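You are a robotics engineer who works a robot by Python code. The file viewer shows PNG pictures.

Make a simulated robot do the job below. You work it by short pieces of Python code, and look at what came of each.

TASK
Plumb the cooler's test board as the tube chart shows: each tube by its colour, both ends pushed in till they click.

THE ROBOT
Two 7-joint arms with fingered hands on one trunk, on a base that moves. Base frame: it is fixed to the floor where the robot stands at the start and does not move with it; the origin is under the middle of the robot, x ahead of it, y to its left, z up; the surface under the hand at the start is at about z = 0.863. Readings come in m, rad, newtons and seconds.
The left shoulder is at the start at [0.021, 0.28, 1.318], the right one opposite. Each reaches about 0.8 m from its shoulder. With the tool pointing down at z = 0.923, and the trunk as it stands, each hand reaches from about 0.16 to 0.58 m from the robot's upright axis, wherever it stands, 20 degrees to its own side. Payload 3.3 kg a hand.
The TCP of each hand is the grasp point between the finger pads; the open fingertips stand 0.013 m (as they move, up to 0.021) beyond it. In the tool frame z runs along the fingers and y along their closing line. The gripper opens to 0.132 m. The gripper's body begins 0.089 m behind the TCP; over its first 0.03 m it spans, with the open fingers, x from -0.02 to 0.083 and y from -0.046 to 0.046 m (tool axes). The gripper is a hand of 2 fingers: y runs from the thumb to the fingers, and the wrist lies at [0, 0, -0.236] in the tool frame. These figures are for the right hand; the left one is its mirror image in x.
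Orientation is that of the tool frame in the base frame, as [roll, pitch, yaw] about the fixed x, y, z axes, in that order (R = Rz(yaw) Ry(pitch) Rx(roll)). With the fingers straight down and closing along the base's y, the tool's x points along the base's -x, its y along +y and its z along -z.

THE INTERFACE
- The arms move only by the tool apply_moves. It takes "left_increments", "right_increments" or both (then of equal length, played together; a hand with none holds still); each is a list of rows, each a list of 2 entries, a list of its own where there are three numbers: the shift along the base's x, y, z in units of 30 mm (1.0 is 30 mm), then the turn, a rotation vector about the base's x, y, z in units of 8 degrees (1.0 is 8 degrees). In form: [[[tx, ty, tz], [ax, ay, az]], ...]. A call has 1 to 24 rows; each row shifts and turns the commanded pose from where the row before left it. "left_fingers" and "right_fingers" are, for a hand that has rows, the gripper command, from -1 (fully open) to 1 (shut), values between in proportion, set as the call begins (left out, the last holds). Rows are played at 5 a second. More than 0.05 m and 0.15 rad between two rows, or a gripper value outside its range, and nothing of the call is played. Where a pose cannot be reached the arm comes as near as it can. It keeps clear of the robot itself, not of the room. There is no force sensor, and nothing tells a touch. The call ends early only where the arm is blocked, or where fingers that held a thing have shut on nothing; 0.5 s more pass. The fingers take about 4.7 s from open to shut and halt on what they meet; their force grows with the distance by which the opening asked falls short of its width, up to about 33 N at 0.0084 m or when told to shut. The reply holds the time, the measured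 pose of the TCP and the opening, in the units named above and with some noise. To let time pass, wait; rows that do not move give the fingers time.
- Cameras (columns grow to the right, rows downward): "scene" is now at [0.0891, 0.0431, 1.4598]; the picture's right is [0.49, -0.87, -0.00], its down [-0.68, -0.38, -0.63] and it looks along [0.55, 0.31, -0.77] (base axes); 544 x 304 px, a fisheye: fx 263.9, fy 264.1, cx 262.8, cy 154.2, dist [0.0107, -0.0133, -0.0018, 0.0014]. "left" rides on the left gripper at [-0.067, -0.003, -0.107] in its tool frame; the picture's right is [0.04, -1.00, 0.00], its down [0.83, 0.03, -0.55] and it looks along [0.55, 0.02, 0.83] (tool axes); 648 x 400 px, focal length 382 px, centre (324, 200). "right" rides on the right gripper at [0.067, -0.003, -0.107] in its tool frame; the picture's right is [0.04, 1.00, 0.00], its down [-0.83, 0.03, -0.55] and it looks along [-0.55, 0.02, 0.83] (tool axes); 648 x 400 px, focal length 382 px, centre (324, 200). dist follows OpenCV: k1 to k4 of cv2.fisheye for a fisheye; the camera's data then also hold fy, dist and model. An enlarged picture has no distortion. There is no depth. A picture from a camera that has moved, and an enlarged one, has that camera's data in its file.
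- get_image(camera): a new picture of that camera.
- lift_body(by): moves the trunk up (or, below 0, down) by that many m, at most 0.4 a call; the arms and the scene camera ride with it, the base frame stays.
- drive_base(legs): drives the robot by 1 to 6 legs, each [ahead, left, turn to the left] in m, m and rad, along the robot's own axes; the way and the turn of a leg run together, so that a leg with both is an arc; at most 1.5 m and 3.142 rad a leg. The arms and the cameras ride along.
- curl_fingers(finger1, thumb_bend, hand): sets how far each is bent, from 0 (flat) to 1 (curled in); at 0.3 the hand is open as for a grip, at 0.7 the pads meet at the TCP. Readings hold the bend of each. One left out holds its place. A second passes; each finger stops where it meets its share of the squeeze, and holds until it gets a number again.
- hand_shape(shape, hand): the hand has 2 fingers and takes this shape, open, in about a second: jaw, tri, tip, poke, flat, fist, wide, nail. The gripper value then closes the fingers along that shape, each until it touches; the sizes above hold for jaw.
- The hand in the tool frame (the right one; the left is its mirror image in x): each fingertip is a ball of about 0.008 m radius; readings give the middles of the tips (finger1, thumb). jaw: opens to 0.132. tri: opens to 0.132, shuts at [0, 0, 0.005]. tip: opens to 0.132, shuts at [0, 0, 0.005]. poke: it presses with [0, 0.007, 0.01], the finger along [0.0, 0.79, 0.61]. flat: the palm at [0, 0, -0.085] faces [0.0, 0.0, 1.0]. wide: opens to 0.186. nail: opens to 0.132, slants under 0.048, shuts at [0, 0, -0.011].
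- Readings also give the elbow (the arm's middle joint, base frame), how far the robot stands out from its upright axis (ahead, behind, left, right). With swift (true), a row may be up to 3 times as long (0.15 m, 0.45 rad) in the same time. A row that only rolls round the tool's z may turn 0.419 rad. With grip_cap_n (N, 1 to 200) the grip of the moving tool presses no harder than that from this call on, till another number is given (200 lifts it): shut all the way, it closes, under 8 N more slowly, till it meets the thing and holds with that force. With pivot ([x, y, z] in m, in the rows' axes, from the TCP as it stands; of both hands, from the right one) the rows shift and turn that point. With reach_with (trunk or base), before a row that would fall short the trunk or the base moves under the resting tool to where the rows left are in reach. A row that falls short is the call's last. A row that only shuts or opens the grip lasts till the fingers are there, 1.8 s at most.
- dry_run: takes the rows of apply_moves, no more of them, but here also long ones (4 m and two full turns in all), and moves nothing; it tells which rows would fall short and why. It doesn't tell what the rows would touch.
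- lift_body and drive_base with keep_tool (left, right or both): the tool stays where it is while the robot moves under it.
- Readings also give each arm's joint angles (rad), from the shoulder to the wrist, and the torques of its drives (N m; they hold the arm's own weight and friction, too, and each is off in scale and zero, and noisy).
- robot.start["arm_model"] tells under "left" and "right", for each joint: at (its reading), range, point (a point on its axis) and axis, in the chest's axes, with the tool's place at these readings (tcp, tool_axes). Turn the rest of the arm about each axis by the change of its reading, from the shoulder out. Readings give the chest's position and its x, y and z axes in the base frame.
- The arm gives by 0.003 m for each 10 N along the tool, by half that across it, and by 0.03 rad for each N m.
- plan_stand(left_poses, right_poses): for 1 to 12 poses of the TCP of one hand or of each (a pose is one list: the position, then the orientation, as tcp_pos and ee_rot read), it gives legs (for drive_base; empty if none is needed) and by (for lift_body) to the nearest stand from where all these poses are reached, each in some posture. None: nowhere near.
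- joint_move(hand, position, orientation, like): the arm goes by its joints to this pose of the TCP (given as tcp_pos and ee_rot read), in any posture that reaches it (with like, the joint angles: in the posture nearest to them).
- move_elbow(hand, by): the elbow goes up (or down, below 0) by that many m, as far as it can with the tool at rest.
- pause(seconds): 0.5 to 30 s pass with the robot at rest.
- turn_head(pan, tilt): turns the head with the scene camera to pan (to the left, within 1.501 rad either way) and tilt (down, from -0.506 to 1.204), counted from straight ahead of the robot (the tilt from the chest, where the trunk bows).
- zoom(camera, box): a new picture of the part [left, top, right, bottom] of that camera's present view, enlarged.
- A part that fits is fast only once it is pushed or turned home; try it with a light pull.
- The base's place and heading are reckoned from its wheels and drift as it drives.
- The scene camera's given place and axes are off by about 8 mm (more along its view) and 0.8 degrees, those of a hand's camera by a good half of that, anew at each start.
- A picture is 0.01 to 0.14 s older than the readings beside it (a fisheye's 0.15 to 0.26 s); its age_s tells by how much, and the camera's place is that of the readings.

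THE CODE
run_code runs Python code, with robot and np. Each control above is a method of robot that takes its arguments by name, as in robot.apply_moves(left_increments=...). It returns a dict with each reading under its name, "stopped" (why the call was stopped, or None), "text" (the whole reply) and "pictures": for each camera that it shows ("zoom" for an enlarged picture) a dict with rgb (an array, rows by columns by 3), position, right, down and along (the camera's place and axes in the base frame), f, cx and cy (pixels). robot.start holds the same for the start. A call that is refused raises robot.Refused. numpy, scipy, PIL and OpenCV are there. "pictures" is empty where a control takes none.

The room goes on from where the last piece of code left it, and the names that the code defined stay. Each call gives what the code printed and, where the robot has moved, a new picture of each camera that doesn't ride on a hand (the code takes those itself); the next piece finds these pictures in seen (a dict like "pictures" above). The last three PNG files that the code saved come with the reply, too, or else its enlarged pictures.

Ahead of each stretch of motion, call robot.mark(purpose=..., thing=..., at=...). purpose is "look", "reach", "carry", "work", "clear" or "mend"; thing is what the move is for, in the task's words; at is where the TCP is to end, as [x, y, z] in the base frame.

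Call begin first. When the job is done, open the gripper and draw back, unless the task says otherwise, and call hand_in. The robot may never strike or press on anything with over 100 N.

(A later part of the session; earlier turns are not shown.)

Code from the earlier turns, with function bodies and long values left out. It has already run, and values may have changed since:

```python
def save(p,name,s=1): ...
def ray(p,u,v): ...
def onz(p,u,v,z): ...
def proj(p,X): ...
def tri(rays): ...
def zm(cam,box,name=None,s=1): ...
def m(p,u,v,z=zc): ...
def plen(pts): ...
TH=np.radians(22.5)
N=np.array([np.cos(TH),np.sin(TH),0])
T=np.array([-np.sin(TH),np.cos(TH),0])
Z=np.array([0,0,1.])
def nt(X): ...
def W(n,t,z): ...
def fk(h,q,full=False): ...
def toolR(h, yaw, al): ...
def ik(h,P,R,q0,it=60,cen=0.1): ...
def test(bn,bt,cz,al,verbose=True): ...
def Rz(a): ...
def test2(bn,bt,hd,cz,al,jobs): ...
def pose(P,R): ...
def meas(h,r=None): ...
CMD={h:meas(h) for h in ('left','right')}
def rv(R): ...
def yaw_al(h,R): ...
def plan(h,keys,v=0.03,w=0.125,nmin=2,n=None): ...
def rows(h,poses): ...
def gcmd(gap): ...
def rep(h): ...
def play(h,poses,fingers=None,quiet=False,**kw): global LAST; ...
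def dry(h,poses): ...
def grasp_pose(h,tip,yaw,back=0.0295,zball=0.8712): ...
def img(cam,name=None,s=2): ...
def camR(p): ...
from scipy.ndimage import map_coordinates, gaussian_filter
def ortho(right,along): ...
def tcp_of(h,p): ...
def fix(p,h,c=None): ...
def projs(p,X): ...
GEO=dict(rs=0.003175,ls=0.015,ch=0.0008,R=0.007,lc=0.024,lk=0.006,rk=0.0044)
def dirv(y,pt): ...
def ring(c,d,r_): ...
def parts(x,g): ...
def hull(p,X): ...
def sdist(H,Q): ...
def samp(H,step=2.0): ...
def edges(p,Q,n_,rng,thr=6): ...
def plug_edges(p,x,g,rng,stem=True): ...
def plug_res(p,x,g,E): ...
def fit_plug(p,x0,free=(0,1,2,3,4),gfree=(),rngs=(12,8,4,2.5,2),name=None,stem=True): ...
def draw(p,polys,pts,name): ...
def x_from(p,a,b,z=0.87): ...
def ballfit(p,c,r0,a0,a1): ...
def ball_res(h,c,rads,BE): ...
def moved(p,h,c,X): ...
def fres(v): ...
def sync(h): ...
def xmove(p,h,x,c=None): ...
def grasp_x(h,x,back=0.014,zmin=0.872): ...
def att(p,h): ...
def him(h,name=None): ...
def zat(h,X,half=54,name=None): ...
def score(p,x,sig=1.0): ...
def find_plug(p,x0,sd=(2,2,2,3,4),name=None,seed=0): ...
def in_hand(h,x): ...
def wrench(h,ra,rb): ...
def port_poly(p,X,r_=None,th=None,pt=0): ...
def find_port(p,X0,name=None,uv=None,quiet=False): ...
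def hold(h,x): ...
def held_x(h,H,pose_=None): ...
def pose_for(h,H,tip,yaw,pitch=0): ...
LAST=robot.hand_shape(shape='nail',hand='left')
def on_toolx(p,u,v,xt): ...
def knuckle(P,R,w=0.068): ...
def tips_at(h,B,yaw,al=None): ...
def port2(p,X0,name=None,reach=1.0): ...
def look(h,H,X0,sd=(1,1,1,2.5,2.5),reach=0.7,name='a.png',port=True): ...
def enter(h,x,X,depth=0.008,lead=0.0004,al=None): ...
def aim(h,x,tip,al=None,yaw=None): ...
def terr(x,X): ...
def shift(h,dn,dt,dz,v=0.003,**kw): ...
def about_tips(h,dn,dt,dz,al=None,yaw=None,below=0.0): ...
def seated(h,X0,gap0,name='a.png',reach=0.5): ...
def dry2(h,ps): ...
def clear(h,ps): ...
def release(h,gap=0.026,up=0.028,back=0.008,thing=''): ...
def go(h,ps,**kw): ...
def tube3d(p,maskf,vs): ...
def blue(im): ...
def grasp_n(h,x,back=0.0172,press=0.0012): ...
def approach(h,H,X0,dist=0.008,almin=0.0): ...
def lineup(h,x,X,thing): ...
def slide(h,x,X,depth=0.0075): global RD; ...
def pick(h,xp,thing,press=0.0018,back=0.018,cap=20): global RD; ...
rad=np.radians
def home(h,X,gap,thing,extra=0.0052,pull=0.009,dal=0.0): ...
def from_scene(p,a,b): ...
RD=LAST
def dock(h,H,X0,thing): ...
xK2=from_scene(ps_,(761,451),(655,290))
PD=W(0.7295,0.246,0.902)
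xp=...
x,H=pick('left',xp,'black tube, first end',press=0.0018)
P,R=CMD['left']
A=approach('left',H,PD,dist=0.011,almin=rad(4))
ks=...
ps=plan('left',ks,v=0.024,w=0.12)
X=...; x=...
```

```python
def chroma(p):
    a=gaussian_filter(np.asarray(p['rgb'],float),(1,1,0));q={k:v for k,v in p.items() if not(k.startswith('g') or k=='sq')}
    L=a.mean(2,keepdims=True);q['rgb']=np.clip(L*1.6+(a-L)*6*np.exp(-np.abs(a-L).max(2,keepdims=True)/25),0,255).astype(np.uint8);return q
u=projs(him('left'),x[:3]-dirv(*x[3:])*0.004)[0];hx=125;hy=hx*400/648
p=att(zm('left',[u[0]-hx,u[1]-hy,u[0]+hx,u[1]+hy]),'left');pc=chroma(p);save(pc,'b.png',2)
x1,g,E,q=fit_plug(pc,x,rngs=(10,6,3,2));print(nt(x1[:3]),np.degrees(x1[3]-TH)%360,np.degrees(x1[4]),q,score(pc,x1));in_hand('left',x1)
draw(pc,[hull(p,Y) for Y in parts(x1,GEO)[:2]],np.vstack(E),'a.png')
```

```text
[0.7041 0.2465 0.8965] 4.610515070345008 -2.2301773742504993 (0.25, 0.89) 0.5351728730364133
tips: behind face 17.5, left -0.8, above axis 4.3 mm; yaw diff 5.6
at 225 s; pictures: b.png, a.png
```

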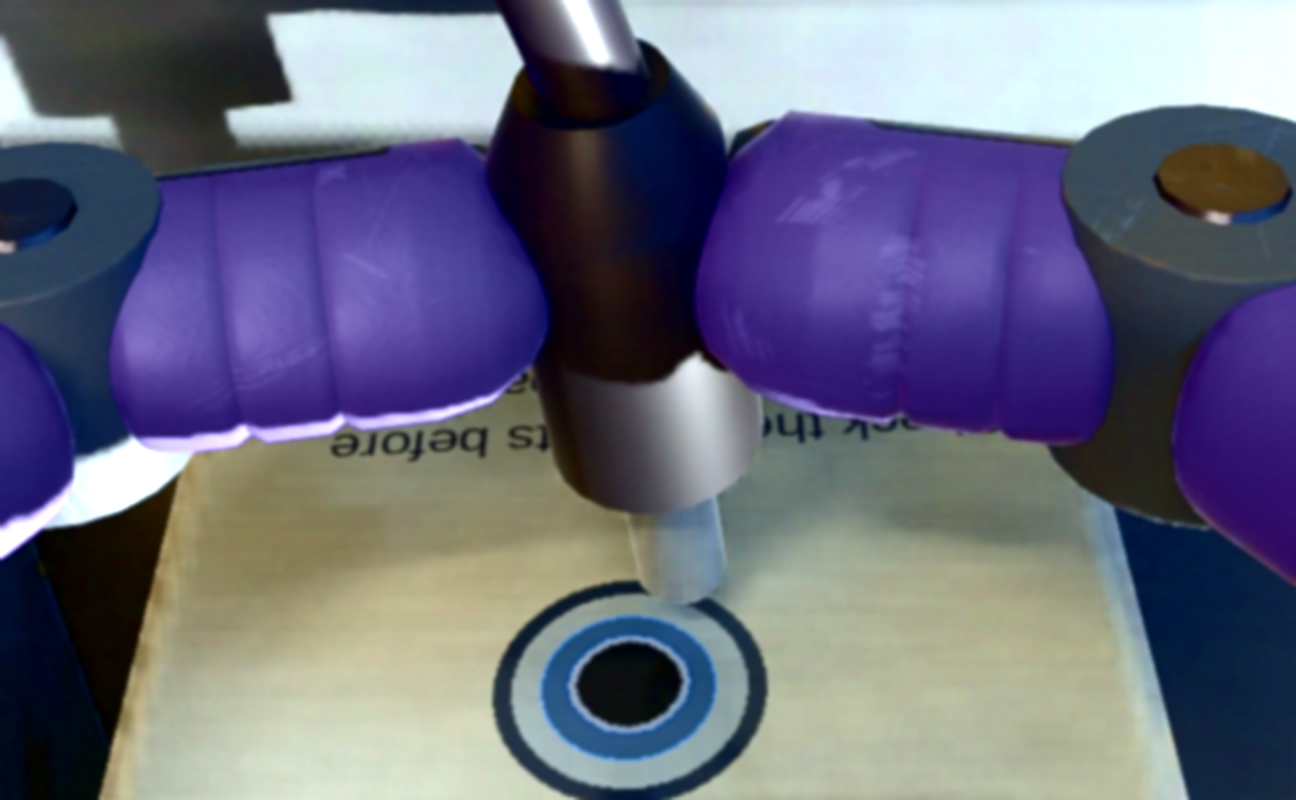

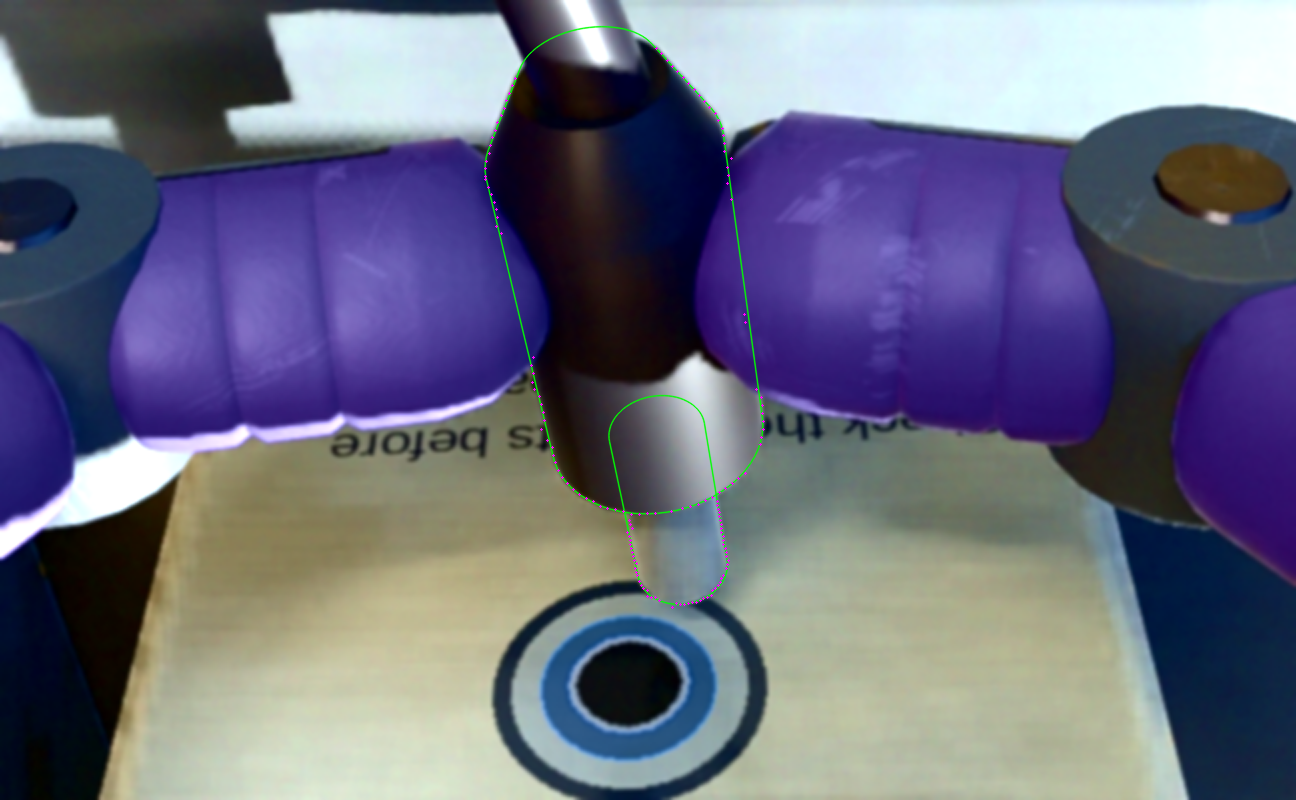

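```python
import time
def look(h,H,X0,sd=(1,1,1,2.5,2.5),reach=0.7,name='a.png',port=True):
    x=held_x(h,H);q=att(dict(position=np.zeros(3),right=np.array([1.,0,0]),down=np.array([0,1.,0]),along=np.array([0,0,1.]),f=382.4,cx=324,cy=200),h)
    u=projs(q,x[:3]-dirv(*x[3:])*0.002)[0];hx=125;hy=hx*400/648
    p=att(zm(h,[u[0]-hx,u[1]-hy,u[0]+hx,u[1]+hy]),h);globals()['PLK']=p;t0=time.time();pc=chroma(p)
    x1,g,E,q=fit_plug(pc,x,rngs=(10,6,3,2));s1=score(pc,x1)
    if not(q[1]>0.8 and s1>0.45):
        x1,g,E,q=fit_plug(pc,x1,rngs=(10,5,3,2));s1=score(pc,x1)
    if q[1]>0.8 and s1>0.45:
        x=x1;print('plug F',nt(x[:3]),'yaw',np.degrees((x[3]-TH+np.pi)%(2*np.pi)-np.pi).round(2),'pitch',np.degrees(x[4]).round(2),q,round(s1,2))
    else:x=find_plug(pc,x,sd=sd);s1=score(pc,x)
    in_hand(h,x);X=port2(p,X0,reach=reach) if port else X0
    globals()['DRW']=(pc,[hull(p,Y) for Y in parts(x,GEO)[:2]]+([port_poly(p,X)] if port else []),p.get('portE',[]),name)
    e=nt(x[:3]+dirv(*x[3:])*GEO['ls']-X)*1000;print('tip - port mm',e.round(2),'cpu',round(time.time()-t0,2))
    globals()['OK']=s1>0.42 and len(p.get('portE',[]))>30
    return x,X
x=x1.copy();x[2]-=0.0004;x[4]-=0.01
x,X,ok=lineup('left',x,X,'black tube end into DRAIN')
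if ok:x,X=slide('left',x,X)
draw(*DRW)
```

```text
left t 226.6 ntz [0.691  0.2395 0.8923] err mm [ 0.1 -2.2  0. ] rot err deg [ 0.03 -0.06  0.1 ] gap 0.01 stopped None
  q [1.386, 1.241, -2.105, 0.778, -0.848, 0.433, 0.047] tau [7.6, 3.01, 2.71, -2.14, 0.03, 0.17, -0.02]
plug F [0.7073 0.2434 0.9013] yaw -0.03 pitch 0.22 (0.24, 0.91) 0.61
tips: behind face 17.7, left -0.9, above axis 4.4 mm; yaw diff 5.3
port [0.7254 0.2442 0.902 ] n 64 res 0.22 dist 0.1451
tip - port mm [-3.02 -0.85 -0.61] cpu 0.27
left t 228.2 ntz [0.702  0.2395 0.8931] err mm [ 0.5 -3.   0.1] rot err deg [ 0.03 -0.06 -0.01] gap 0.0099 stopped None
  q [1.356, 1.164, -2.136, 0.644, -0.836, 0.524, 0.04] tau [9.53, 3.72, 2.79, -2.91, 0.56, -0.3, -0.02]
force [-1.8 -1.6 -2.8]
port [0.7248 0.2437 0.9016] n 49 res 0.23 dist 0.1373
GAP mm 7.1
tips: behind face 17.5, left -0.2, above axis 4.9 mm; yaw diff 5.6
at 228 s; pictures: scene, b.png, c.png, a.png
```

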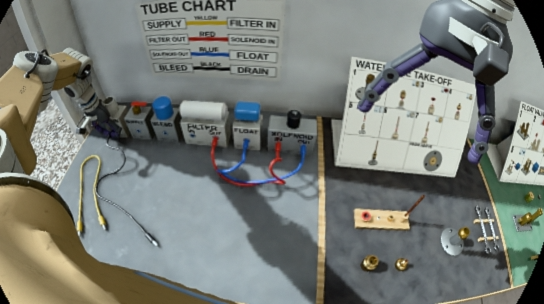

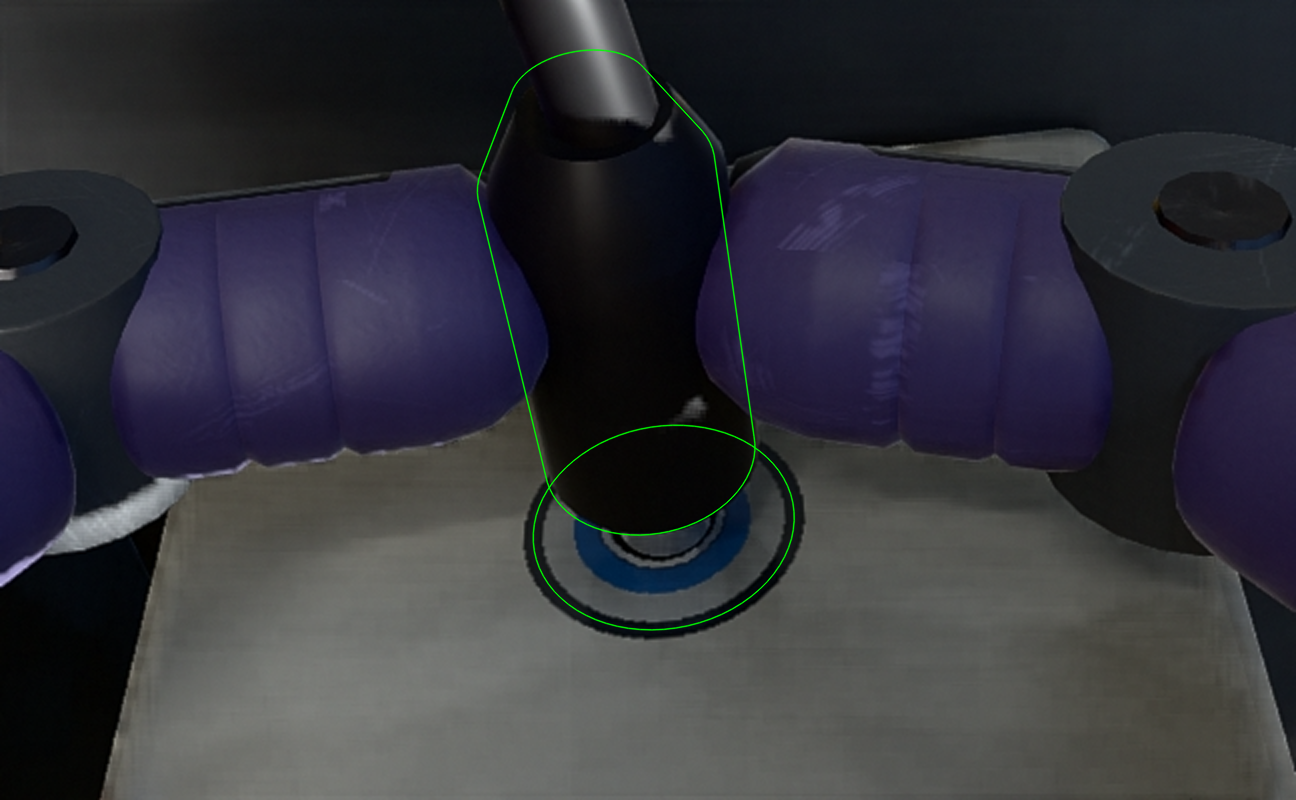

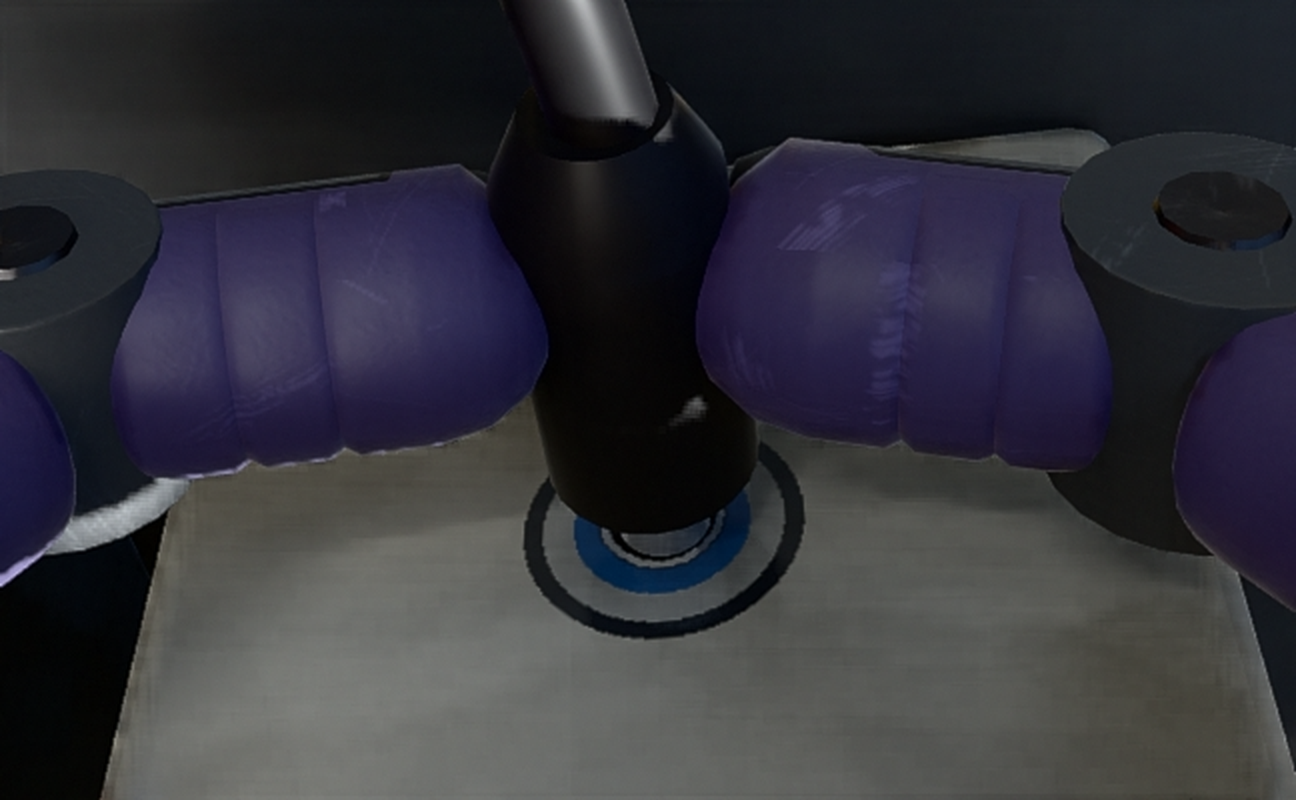

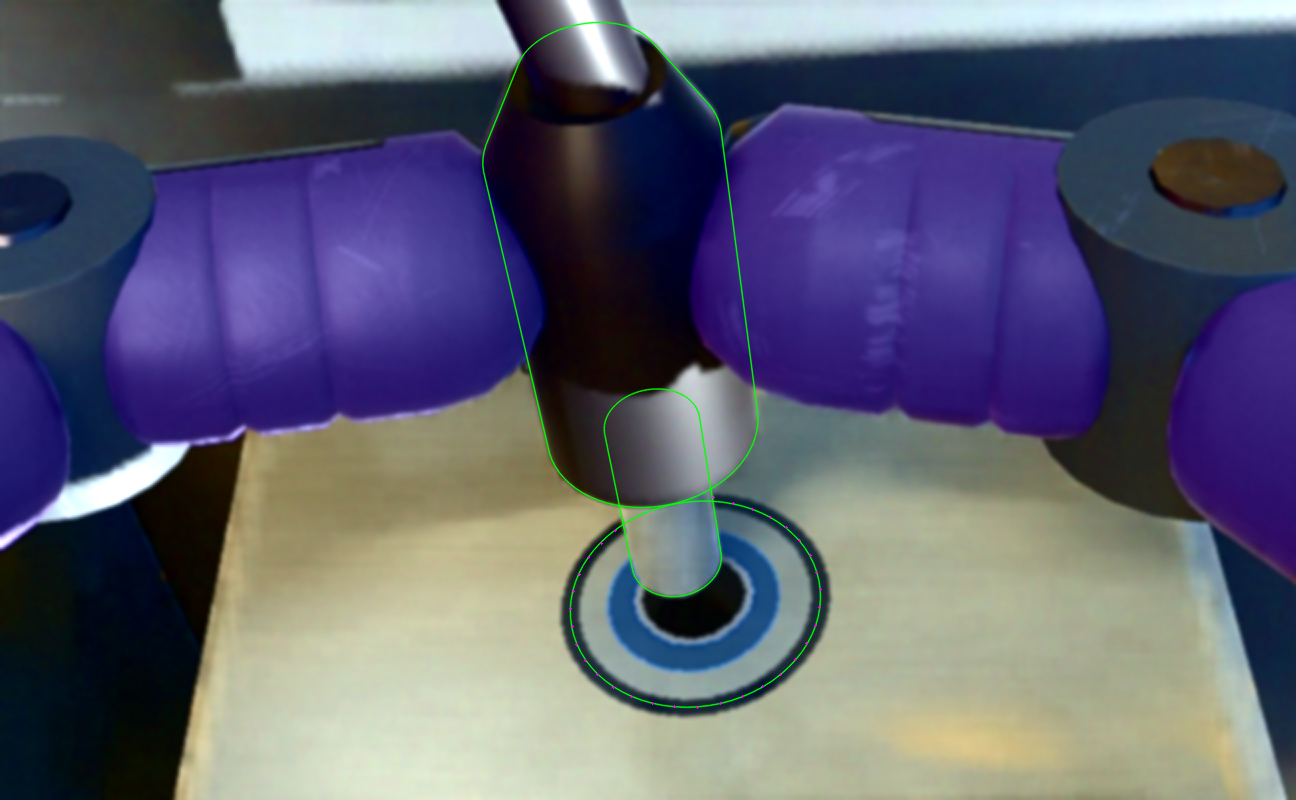

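```python
def home(h,X,gap,thing,extra=0.0052,pull=0.009,dal=0.0,cap=30,dz=0):
    robot.mark(purpose='work',thing='push '+thing+' home',at=(CMD[h][0]+N*gap).tolist())
    k=about_tips(h,gap+extra,0,dz,al=yaw_al(h,CMD[h][1])[1]+rad(dal))
    play(h,plan(h,[k],v=0.003),fingers=1,grip_cap_n=cap);print('PUSH force',wrench(h,RD,LAST),LAST[h+'_fingertips'])
    x,X=seated(h,X+N*(extra-0.001),0.001,name='a.png')
    if GAP<0.0007 and not LAST['stopped']:
        robot.mark(purpose='work',thing='light pull on '+thing,at=(CMD[h][0]-N*pull).tolist())
        shift(h,-pull,0,0,v=0.004);print('PULL force',wrench(h,RD,LAST))
        x,X=seated(h,X-N*(pull-0.001),0.001,name='a.png')
    return x,X
x,X=home('left',X,GAP,'black tube end in DRAIN',dal=2,cap=22,dz=-0.0007)
```

```text
left t 229.7 ntz [0.7101 0.2411 0.8932] err mm [-4.1 -1.3  0.9] rot err deg [0.07 0.39 0.22] gap 0.0098 stopped None
  q [1.328, 1.145, -2.124, 0.602, -0.801, 0.545, 0.054] tau [11.68, 1.47, 4.37, -4.57, 3.06, -0.61, 0.04]
PUSH force [-11.2  -2.3  -0.8] [[0.0001, 0.0112, -0.0134], [0.0003, -0.0127, -0.0135]]
port [0.7288 0.2435 0.9019] n 35 res 0.18 dist 0.1307
GAP mm 0.1
tips: behind face 16.2, left -0.1, above axis 3.9 mm; yaw diff 5.6
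left t 230.9 ntz [0.7085 0.24   0.8943] err mm [ 3.2 -2.4  2. ] rot err deg [-0.09  0.    0.03] gap 0.0094 stopped None
  q [1.356, 1.199, -2.093, 0.695, -0.817, 0.475, 0.047] tau [6.15, 4.77, 1.11, -1.41, -1.73, 0.29, -0.06]
PULL force [ 6.5 -0.  -1.7]
port [0.7214 0.2443 0.901 ] n 38 res 0.17 dist 0.1324
GAP mm 0.0
tips: behind face 17.4, left -0.6, above axis 4.2 mm; yaw diff 5.6
at 231 s; pictures: scene, a.png, c.png
```

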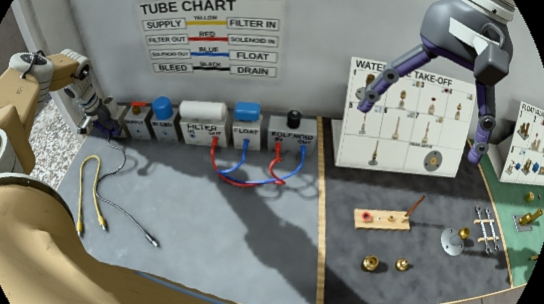

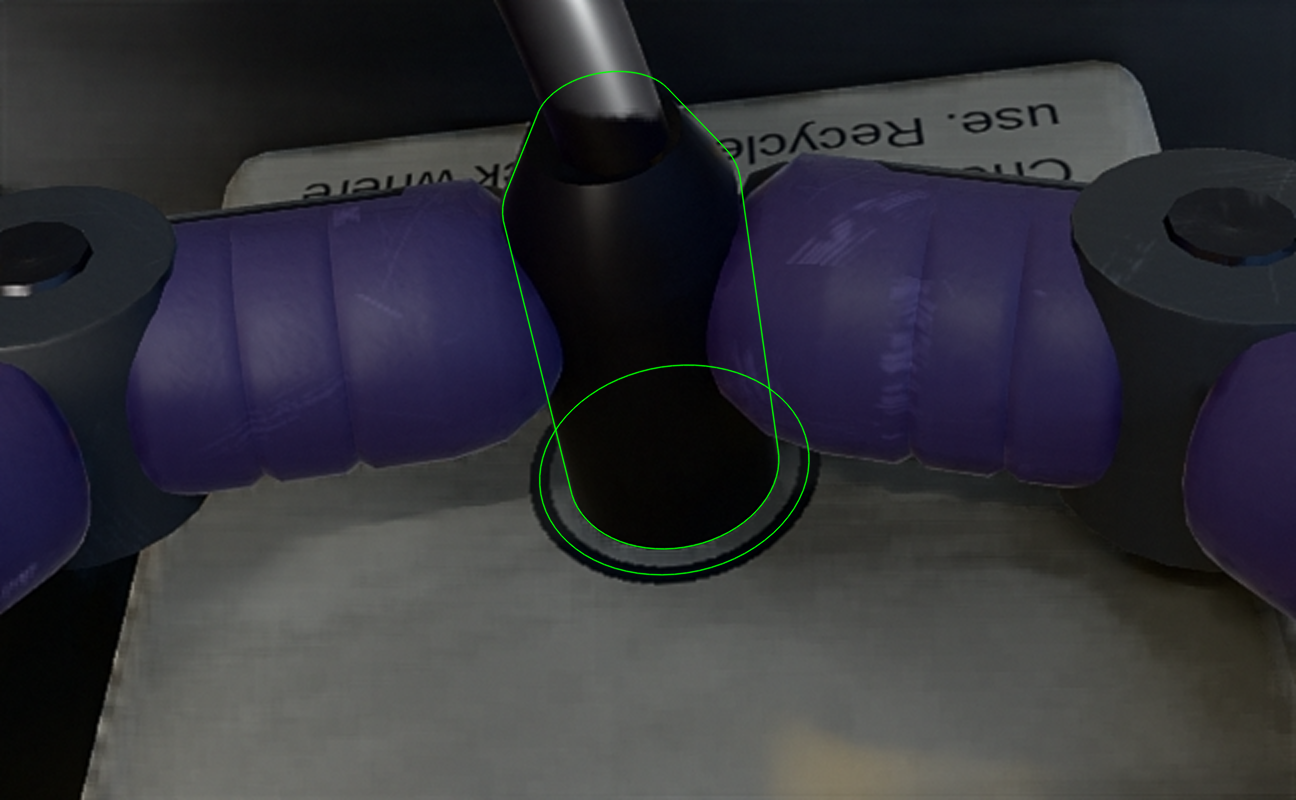

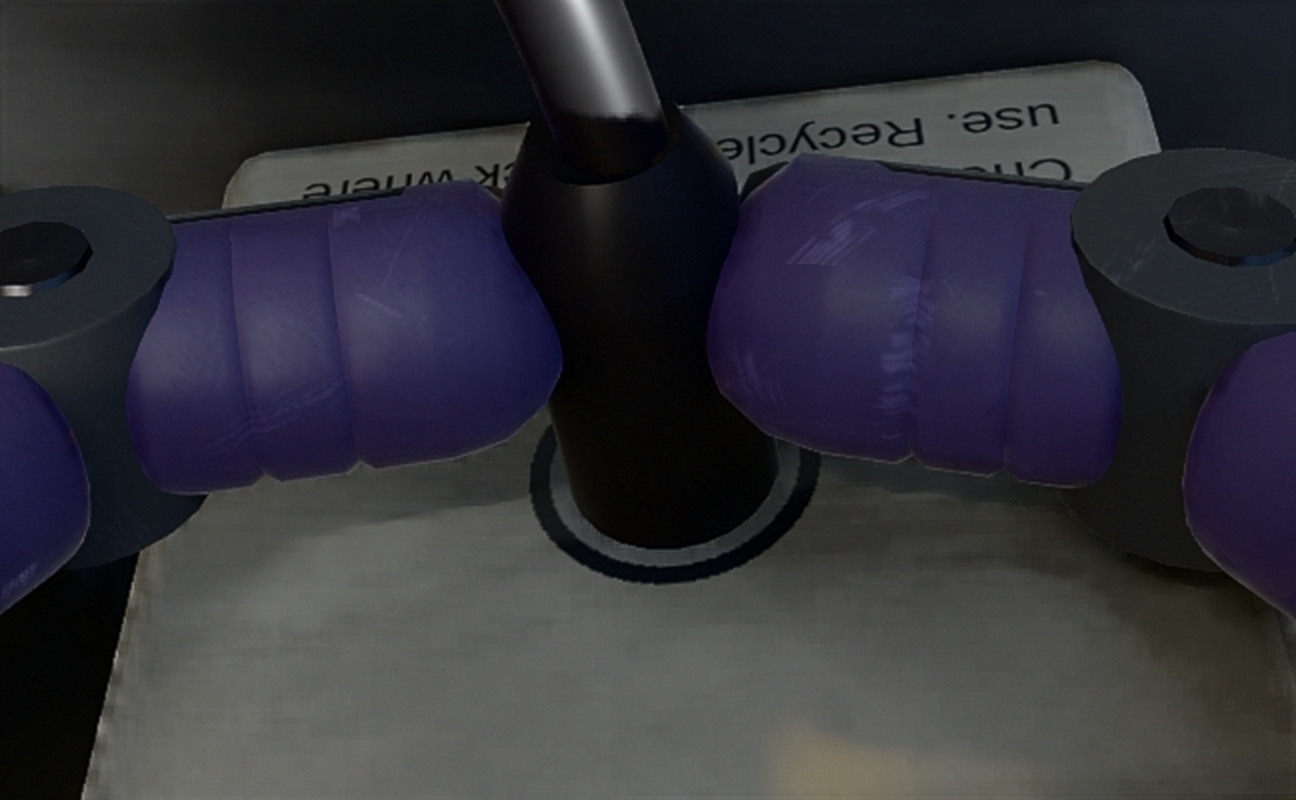

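```python
pw=zm('scene',[50,120,200,270],'b.png',2)
ps_=zm('scene',[125,215,175,260],'a.png',2)
```

```text
at 231 s; pictures: b.png, a.png
```

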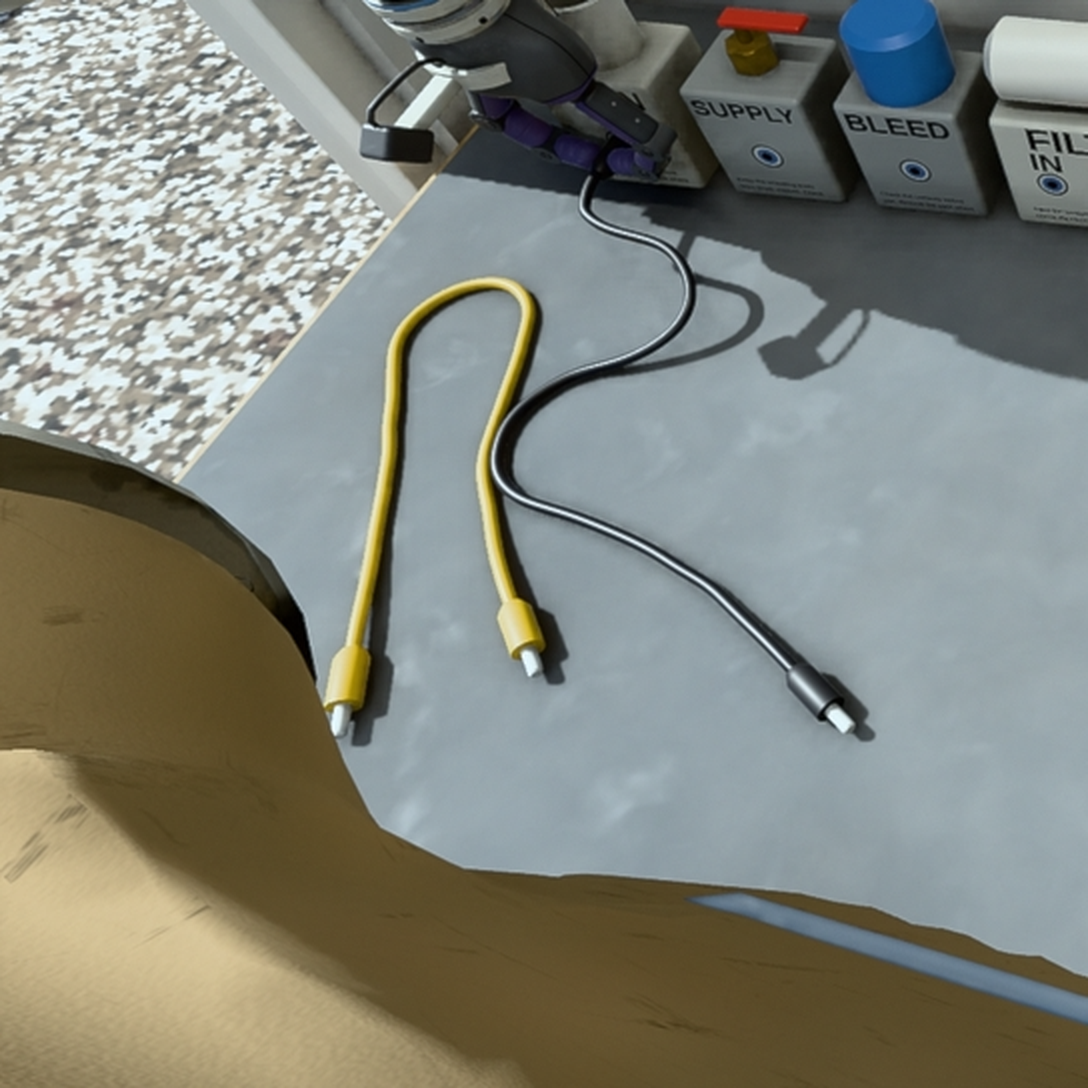

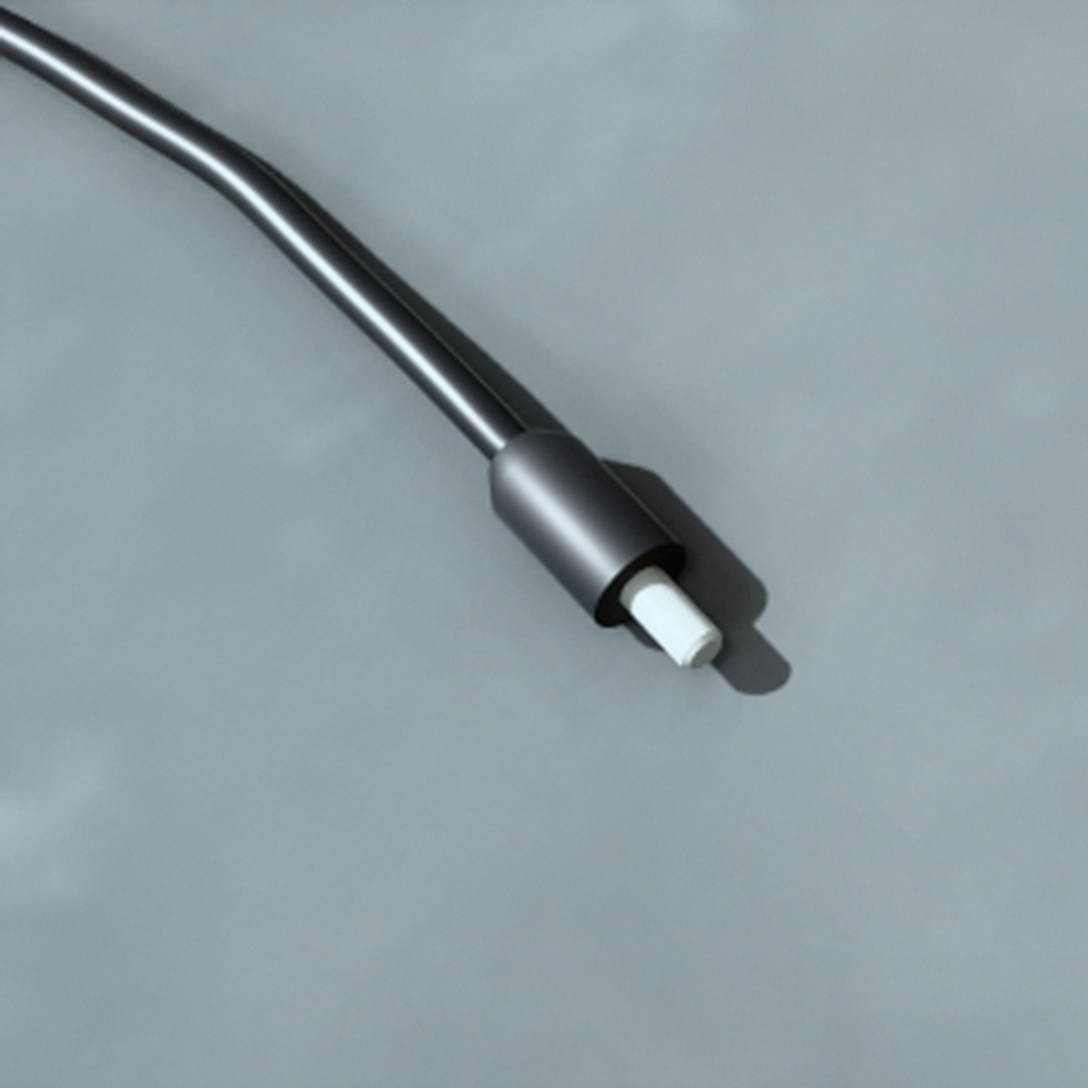

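```python
xK1=from_scene(ps_,(703,651),(512,448));AL=0.
def onface(p,U,V,n=0.7295):
    d=np.array(p['along'])+np.array(p['right'])*(U/2-p['cx'])/p['f']+np.array(p['down'])*(V/2-p['cy'])/p['f'];o=np.array(p['position']);return nt(o+d*(n-o@N)/(d@N))
for uv in [(767,156),(914,170),(1052,183)]:print(onface(pw,*uv),nt(m(pw,*uv,z=0.904)))
G=grasp_n('left',xK1)
ks=[tips_at('left',W(0.70,0.243,0.945),TH-rad(5),rad(4)),tips_at('left',W(0.63,0.20,0.965),TH-rad(25),rad(4)),tips_at('left',W(0.51,0.09,0.95),TH-rad(80),rad(2)),(G[0]+Z*0.028,G[1]),G]
dry2('left',plan('left',ks,v=0.03,w=0.147))
```

```text
[ 0.4148 -0.009   0.87  ] 237.81044456616723 (0.22, 0.87)
[0.7295 0.1519 0.9181] [0.7421 0.1635 0.904 ]
[0.7295 0.0562 0.9168] [0.741  0.0644 0.904 ]
[ 0.7295 -0.0324  0.9158] [ 0.74   -0.0268  0.904 ]
19 every row is in reach
left fingertips at the last pose, as now bent (base frame): [[0.379, 0.167, 0.872], [0.403, 0.163, 0.871]]
at 231 s; pictures: scene
```

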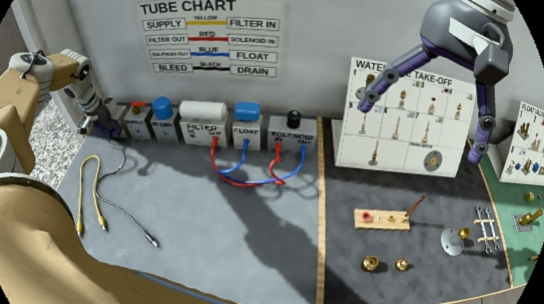

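```python
xK1[:3]+=W(-0.003,-0.004,-0.004)
release('left',gap=0.027,up=0.036,thing='black tube end in DRAIN')
if not LAST['stopped']:
    save(img('left'),'b.png',2)
    G=grasp_n('left',xK1)
    robot.mark(purpose='reach',thing='black tube, second end',at=G[0].tolist())
    go('left',plan('left',[tips_at('left',W(0.63,0.20,0.962),TH-rad(25),rad(4)),tips_at('left',W(0.51,0.09,0.945),TH-rad(80),rad(2)),(G[0]+Z*0.030,G[1])],v=0.03,w=0.147))
    p=zat('left',xK1[:3]-dirv(*xK1[3:])*0.008,100);xp=find_plug(p,xK1,sd=(2.5,2.5,1,2,1.5),name='a.png')
```

```text
left t 233.6 ntz [0.6975 0.2409 0.9294] err mm [ 0.2 -1.5  1.1] rot err deg [0.05 0.16 0.05] gap 0.0277 stopped None
  q [1.532, 1.309, -2.073, 0.845, -0.974, 0.349, -0.026] tau [7.2, -0.15, 3.49, -1.63, 0.15, 0.2, -0.02]
left t 238.3 ntz [ 0.4211 -0.0005  0.8841] err mm [ 0.4 -2.2  0. ] rot err deg [-0.07  0.22 -0.06] gap 0.0275 stopped None
  q [1.33, 1.377, -2.136, 2.424, -1.005, -0.611, -0.86] tau [4.28, 2.26, 3.08, 3.07, 0.06, 0.17, -0.04]
plug F [ 0.4131 -0.0159  0.8686] yaw-TH -121.5 pitch -0.68 (0.24, 0.92) [0.87, 0.87, 0.86]
at 238 s; pictures: scene, b.png, a.png
```

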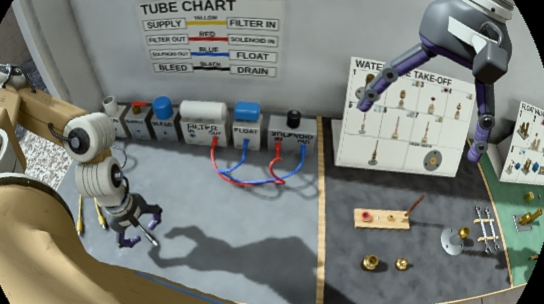

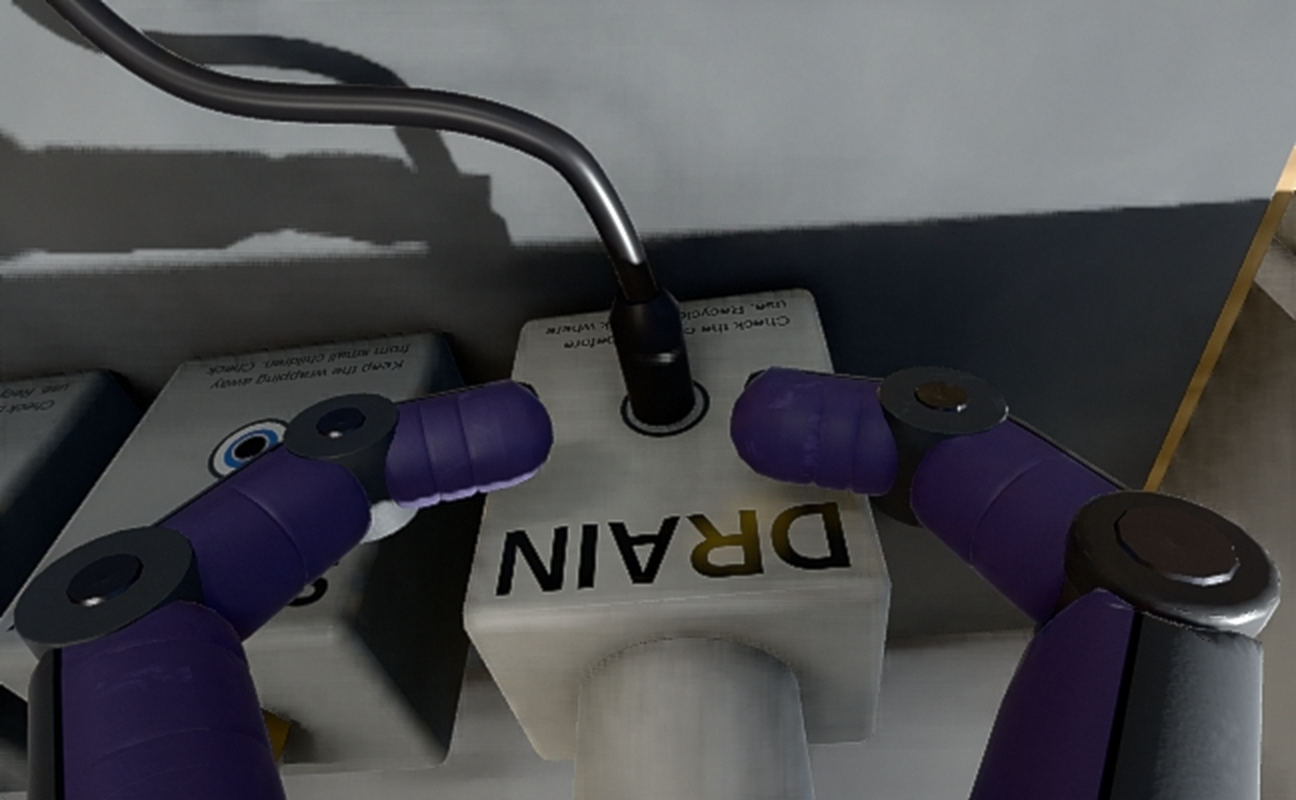

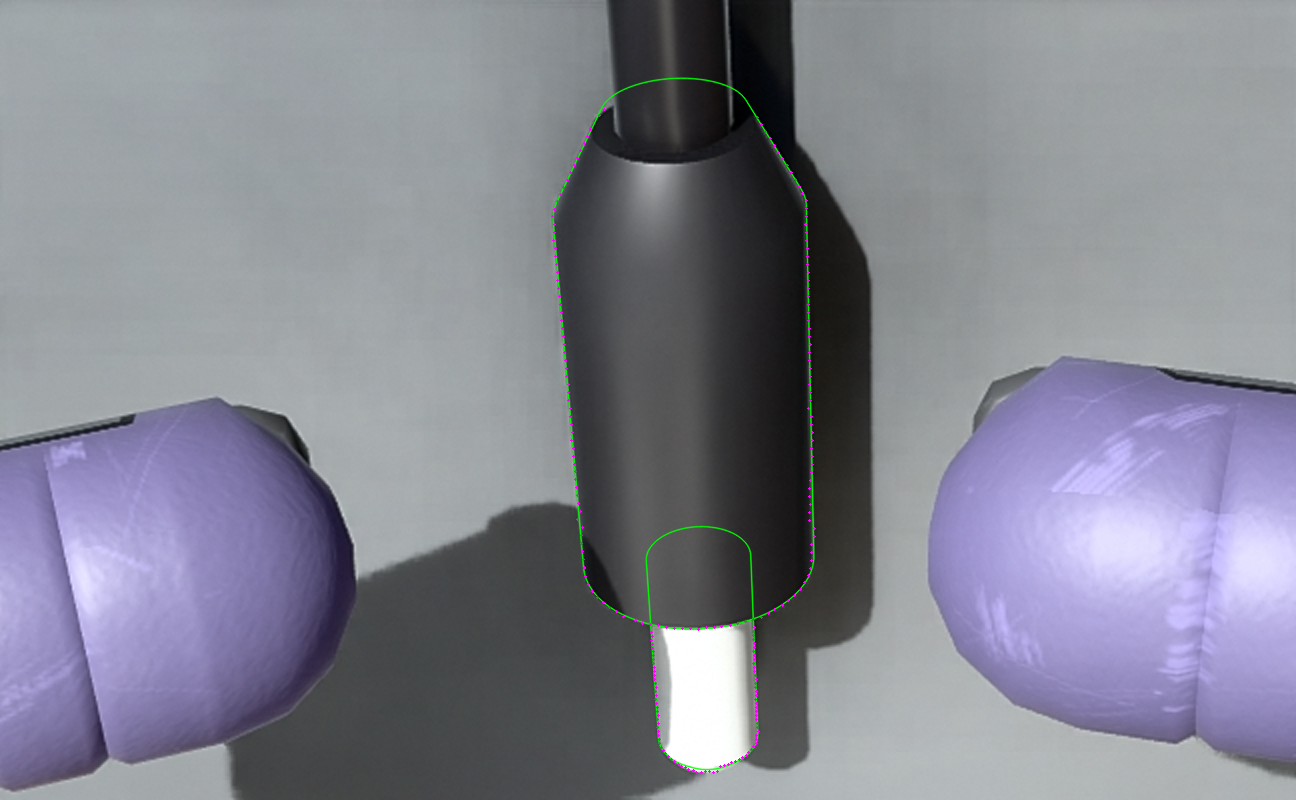

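```python
x,H=pick('left',xp,'black tube, second end',press=0.0027);draw(*DRW)
```

```text
left t 239.7 ntz [ 0.4232 -0.0022  0.8591] err mm [ 0.9 -1.8  3.9] rot err deg [ 0.   -0.11  0.17] gap 0.0289 stopped None
  q [1.239, 1.328, -2.152, 2.33, -0.869, -0.648, -0.939] tau [3.44, 1.86, 1.79, 2.93, 0.27, 0.75, 0.01]
force [1.9 1.6 7.7] [[-0.0008, 0.0224, -0.012], [-0.0004, -0.0216, -0.0118]]
plug F [ 0.4121 -0.0169  0.8656] yaw-TH -121.67 pitch -0.33 (0.25, 0.94) [0.86, 0.86, 0.86]
tips: behind face 20.0, left -0.4, above axis 1.4 mm; yaw diff -0.2
left t 241.7 ntz [ 0.424  -0.0032  0.8573] err mm [ 1.7 -2.8  2.1] rot err deg [-0.1  -0.05  0.17] gap 0.0106 stopped None
  q [1.236, 1.326, -2.152, 2.327, -0.862, -0.646, -0.946] tau [3.69, 2.82, 1.61, 2.85, -0.46, 0.54, 0.06]
plug F [ 0.4138 -0.0207  0.8654] yaw-TH -120.48 pitch 7.62 (0.26, 0.88) [0.54, 0.54, 0.53]
tips: behind face 21.6, left -0.7, above axis 6.0 mm; yaw diff 1.0
tip - port mm [ -5.84 -16.65   1.78] cpu 3.78
at 242 s; pictures: scene, a.png, b.png
```

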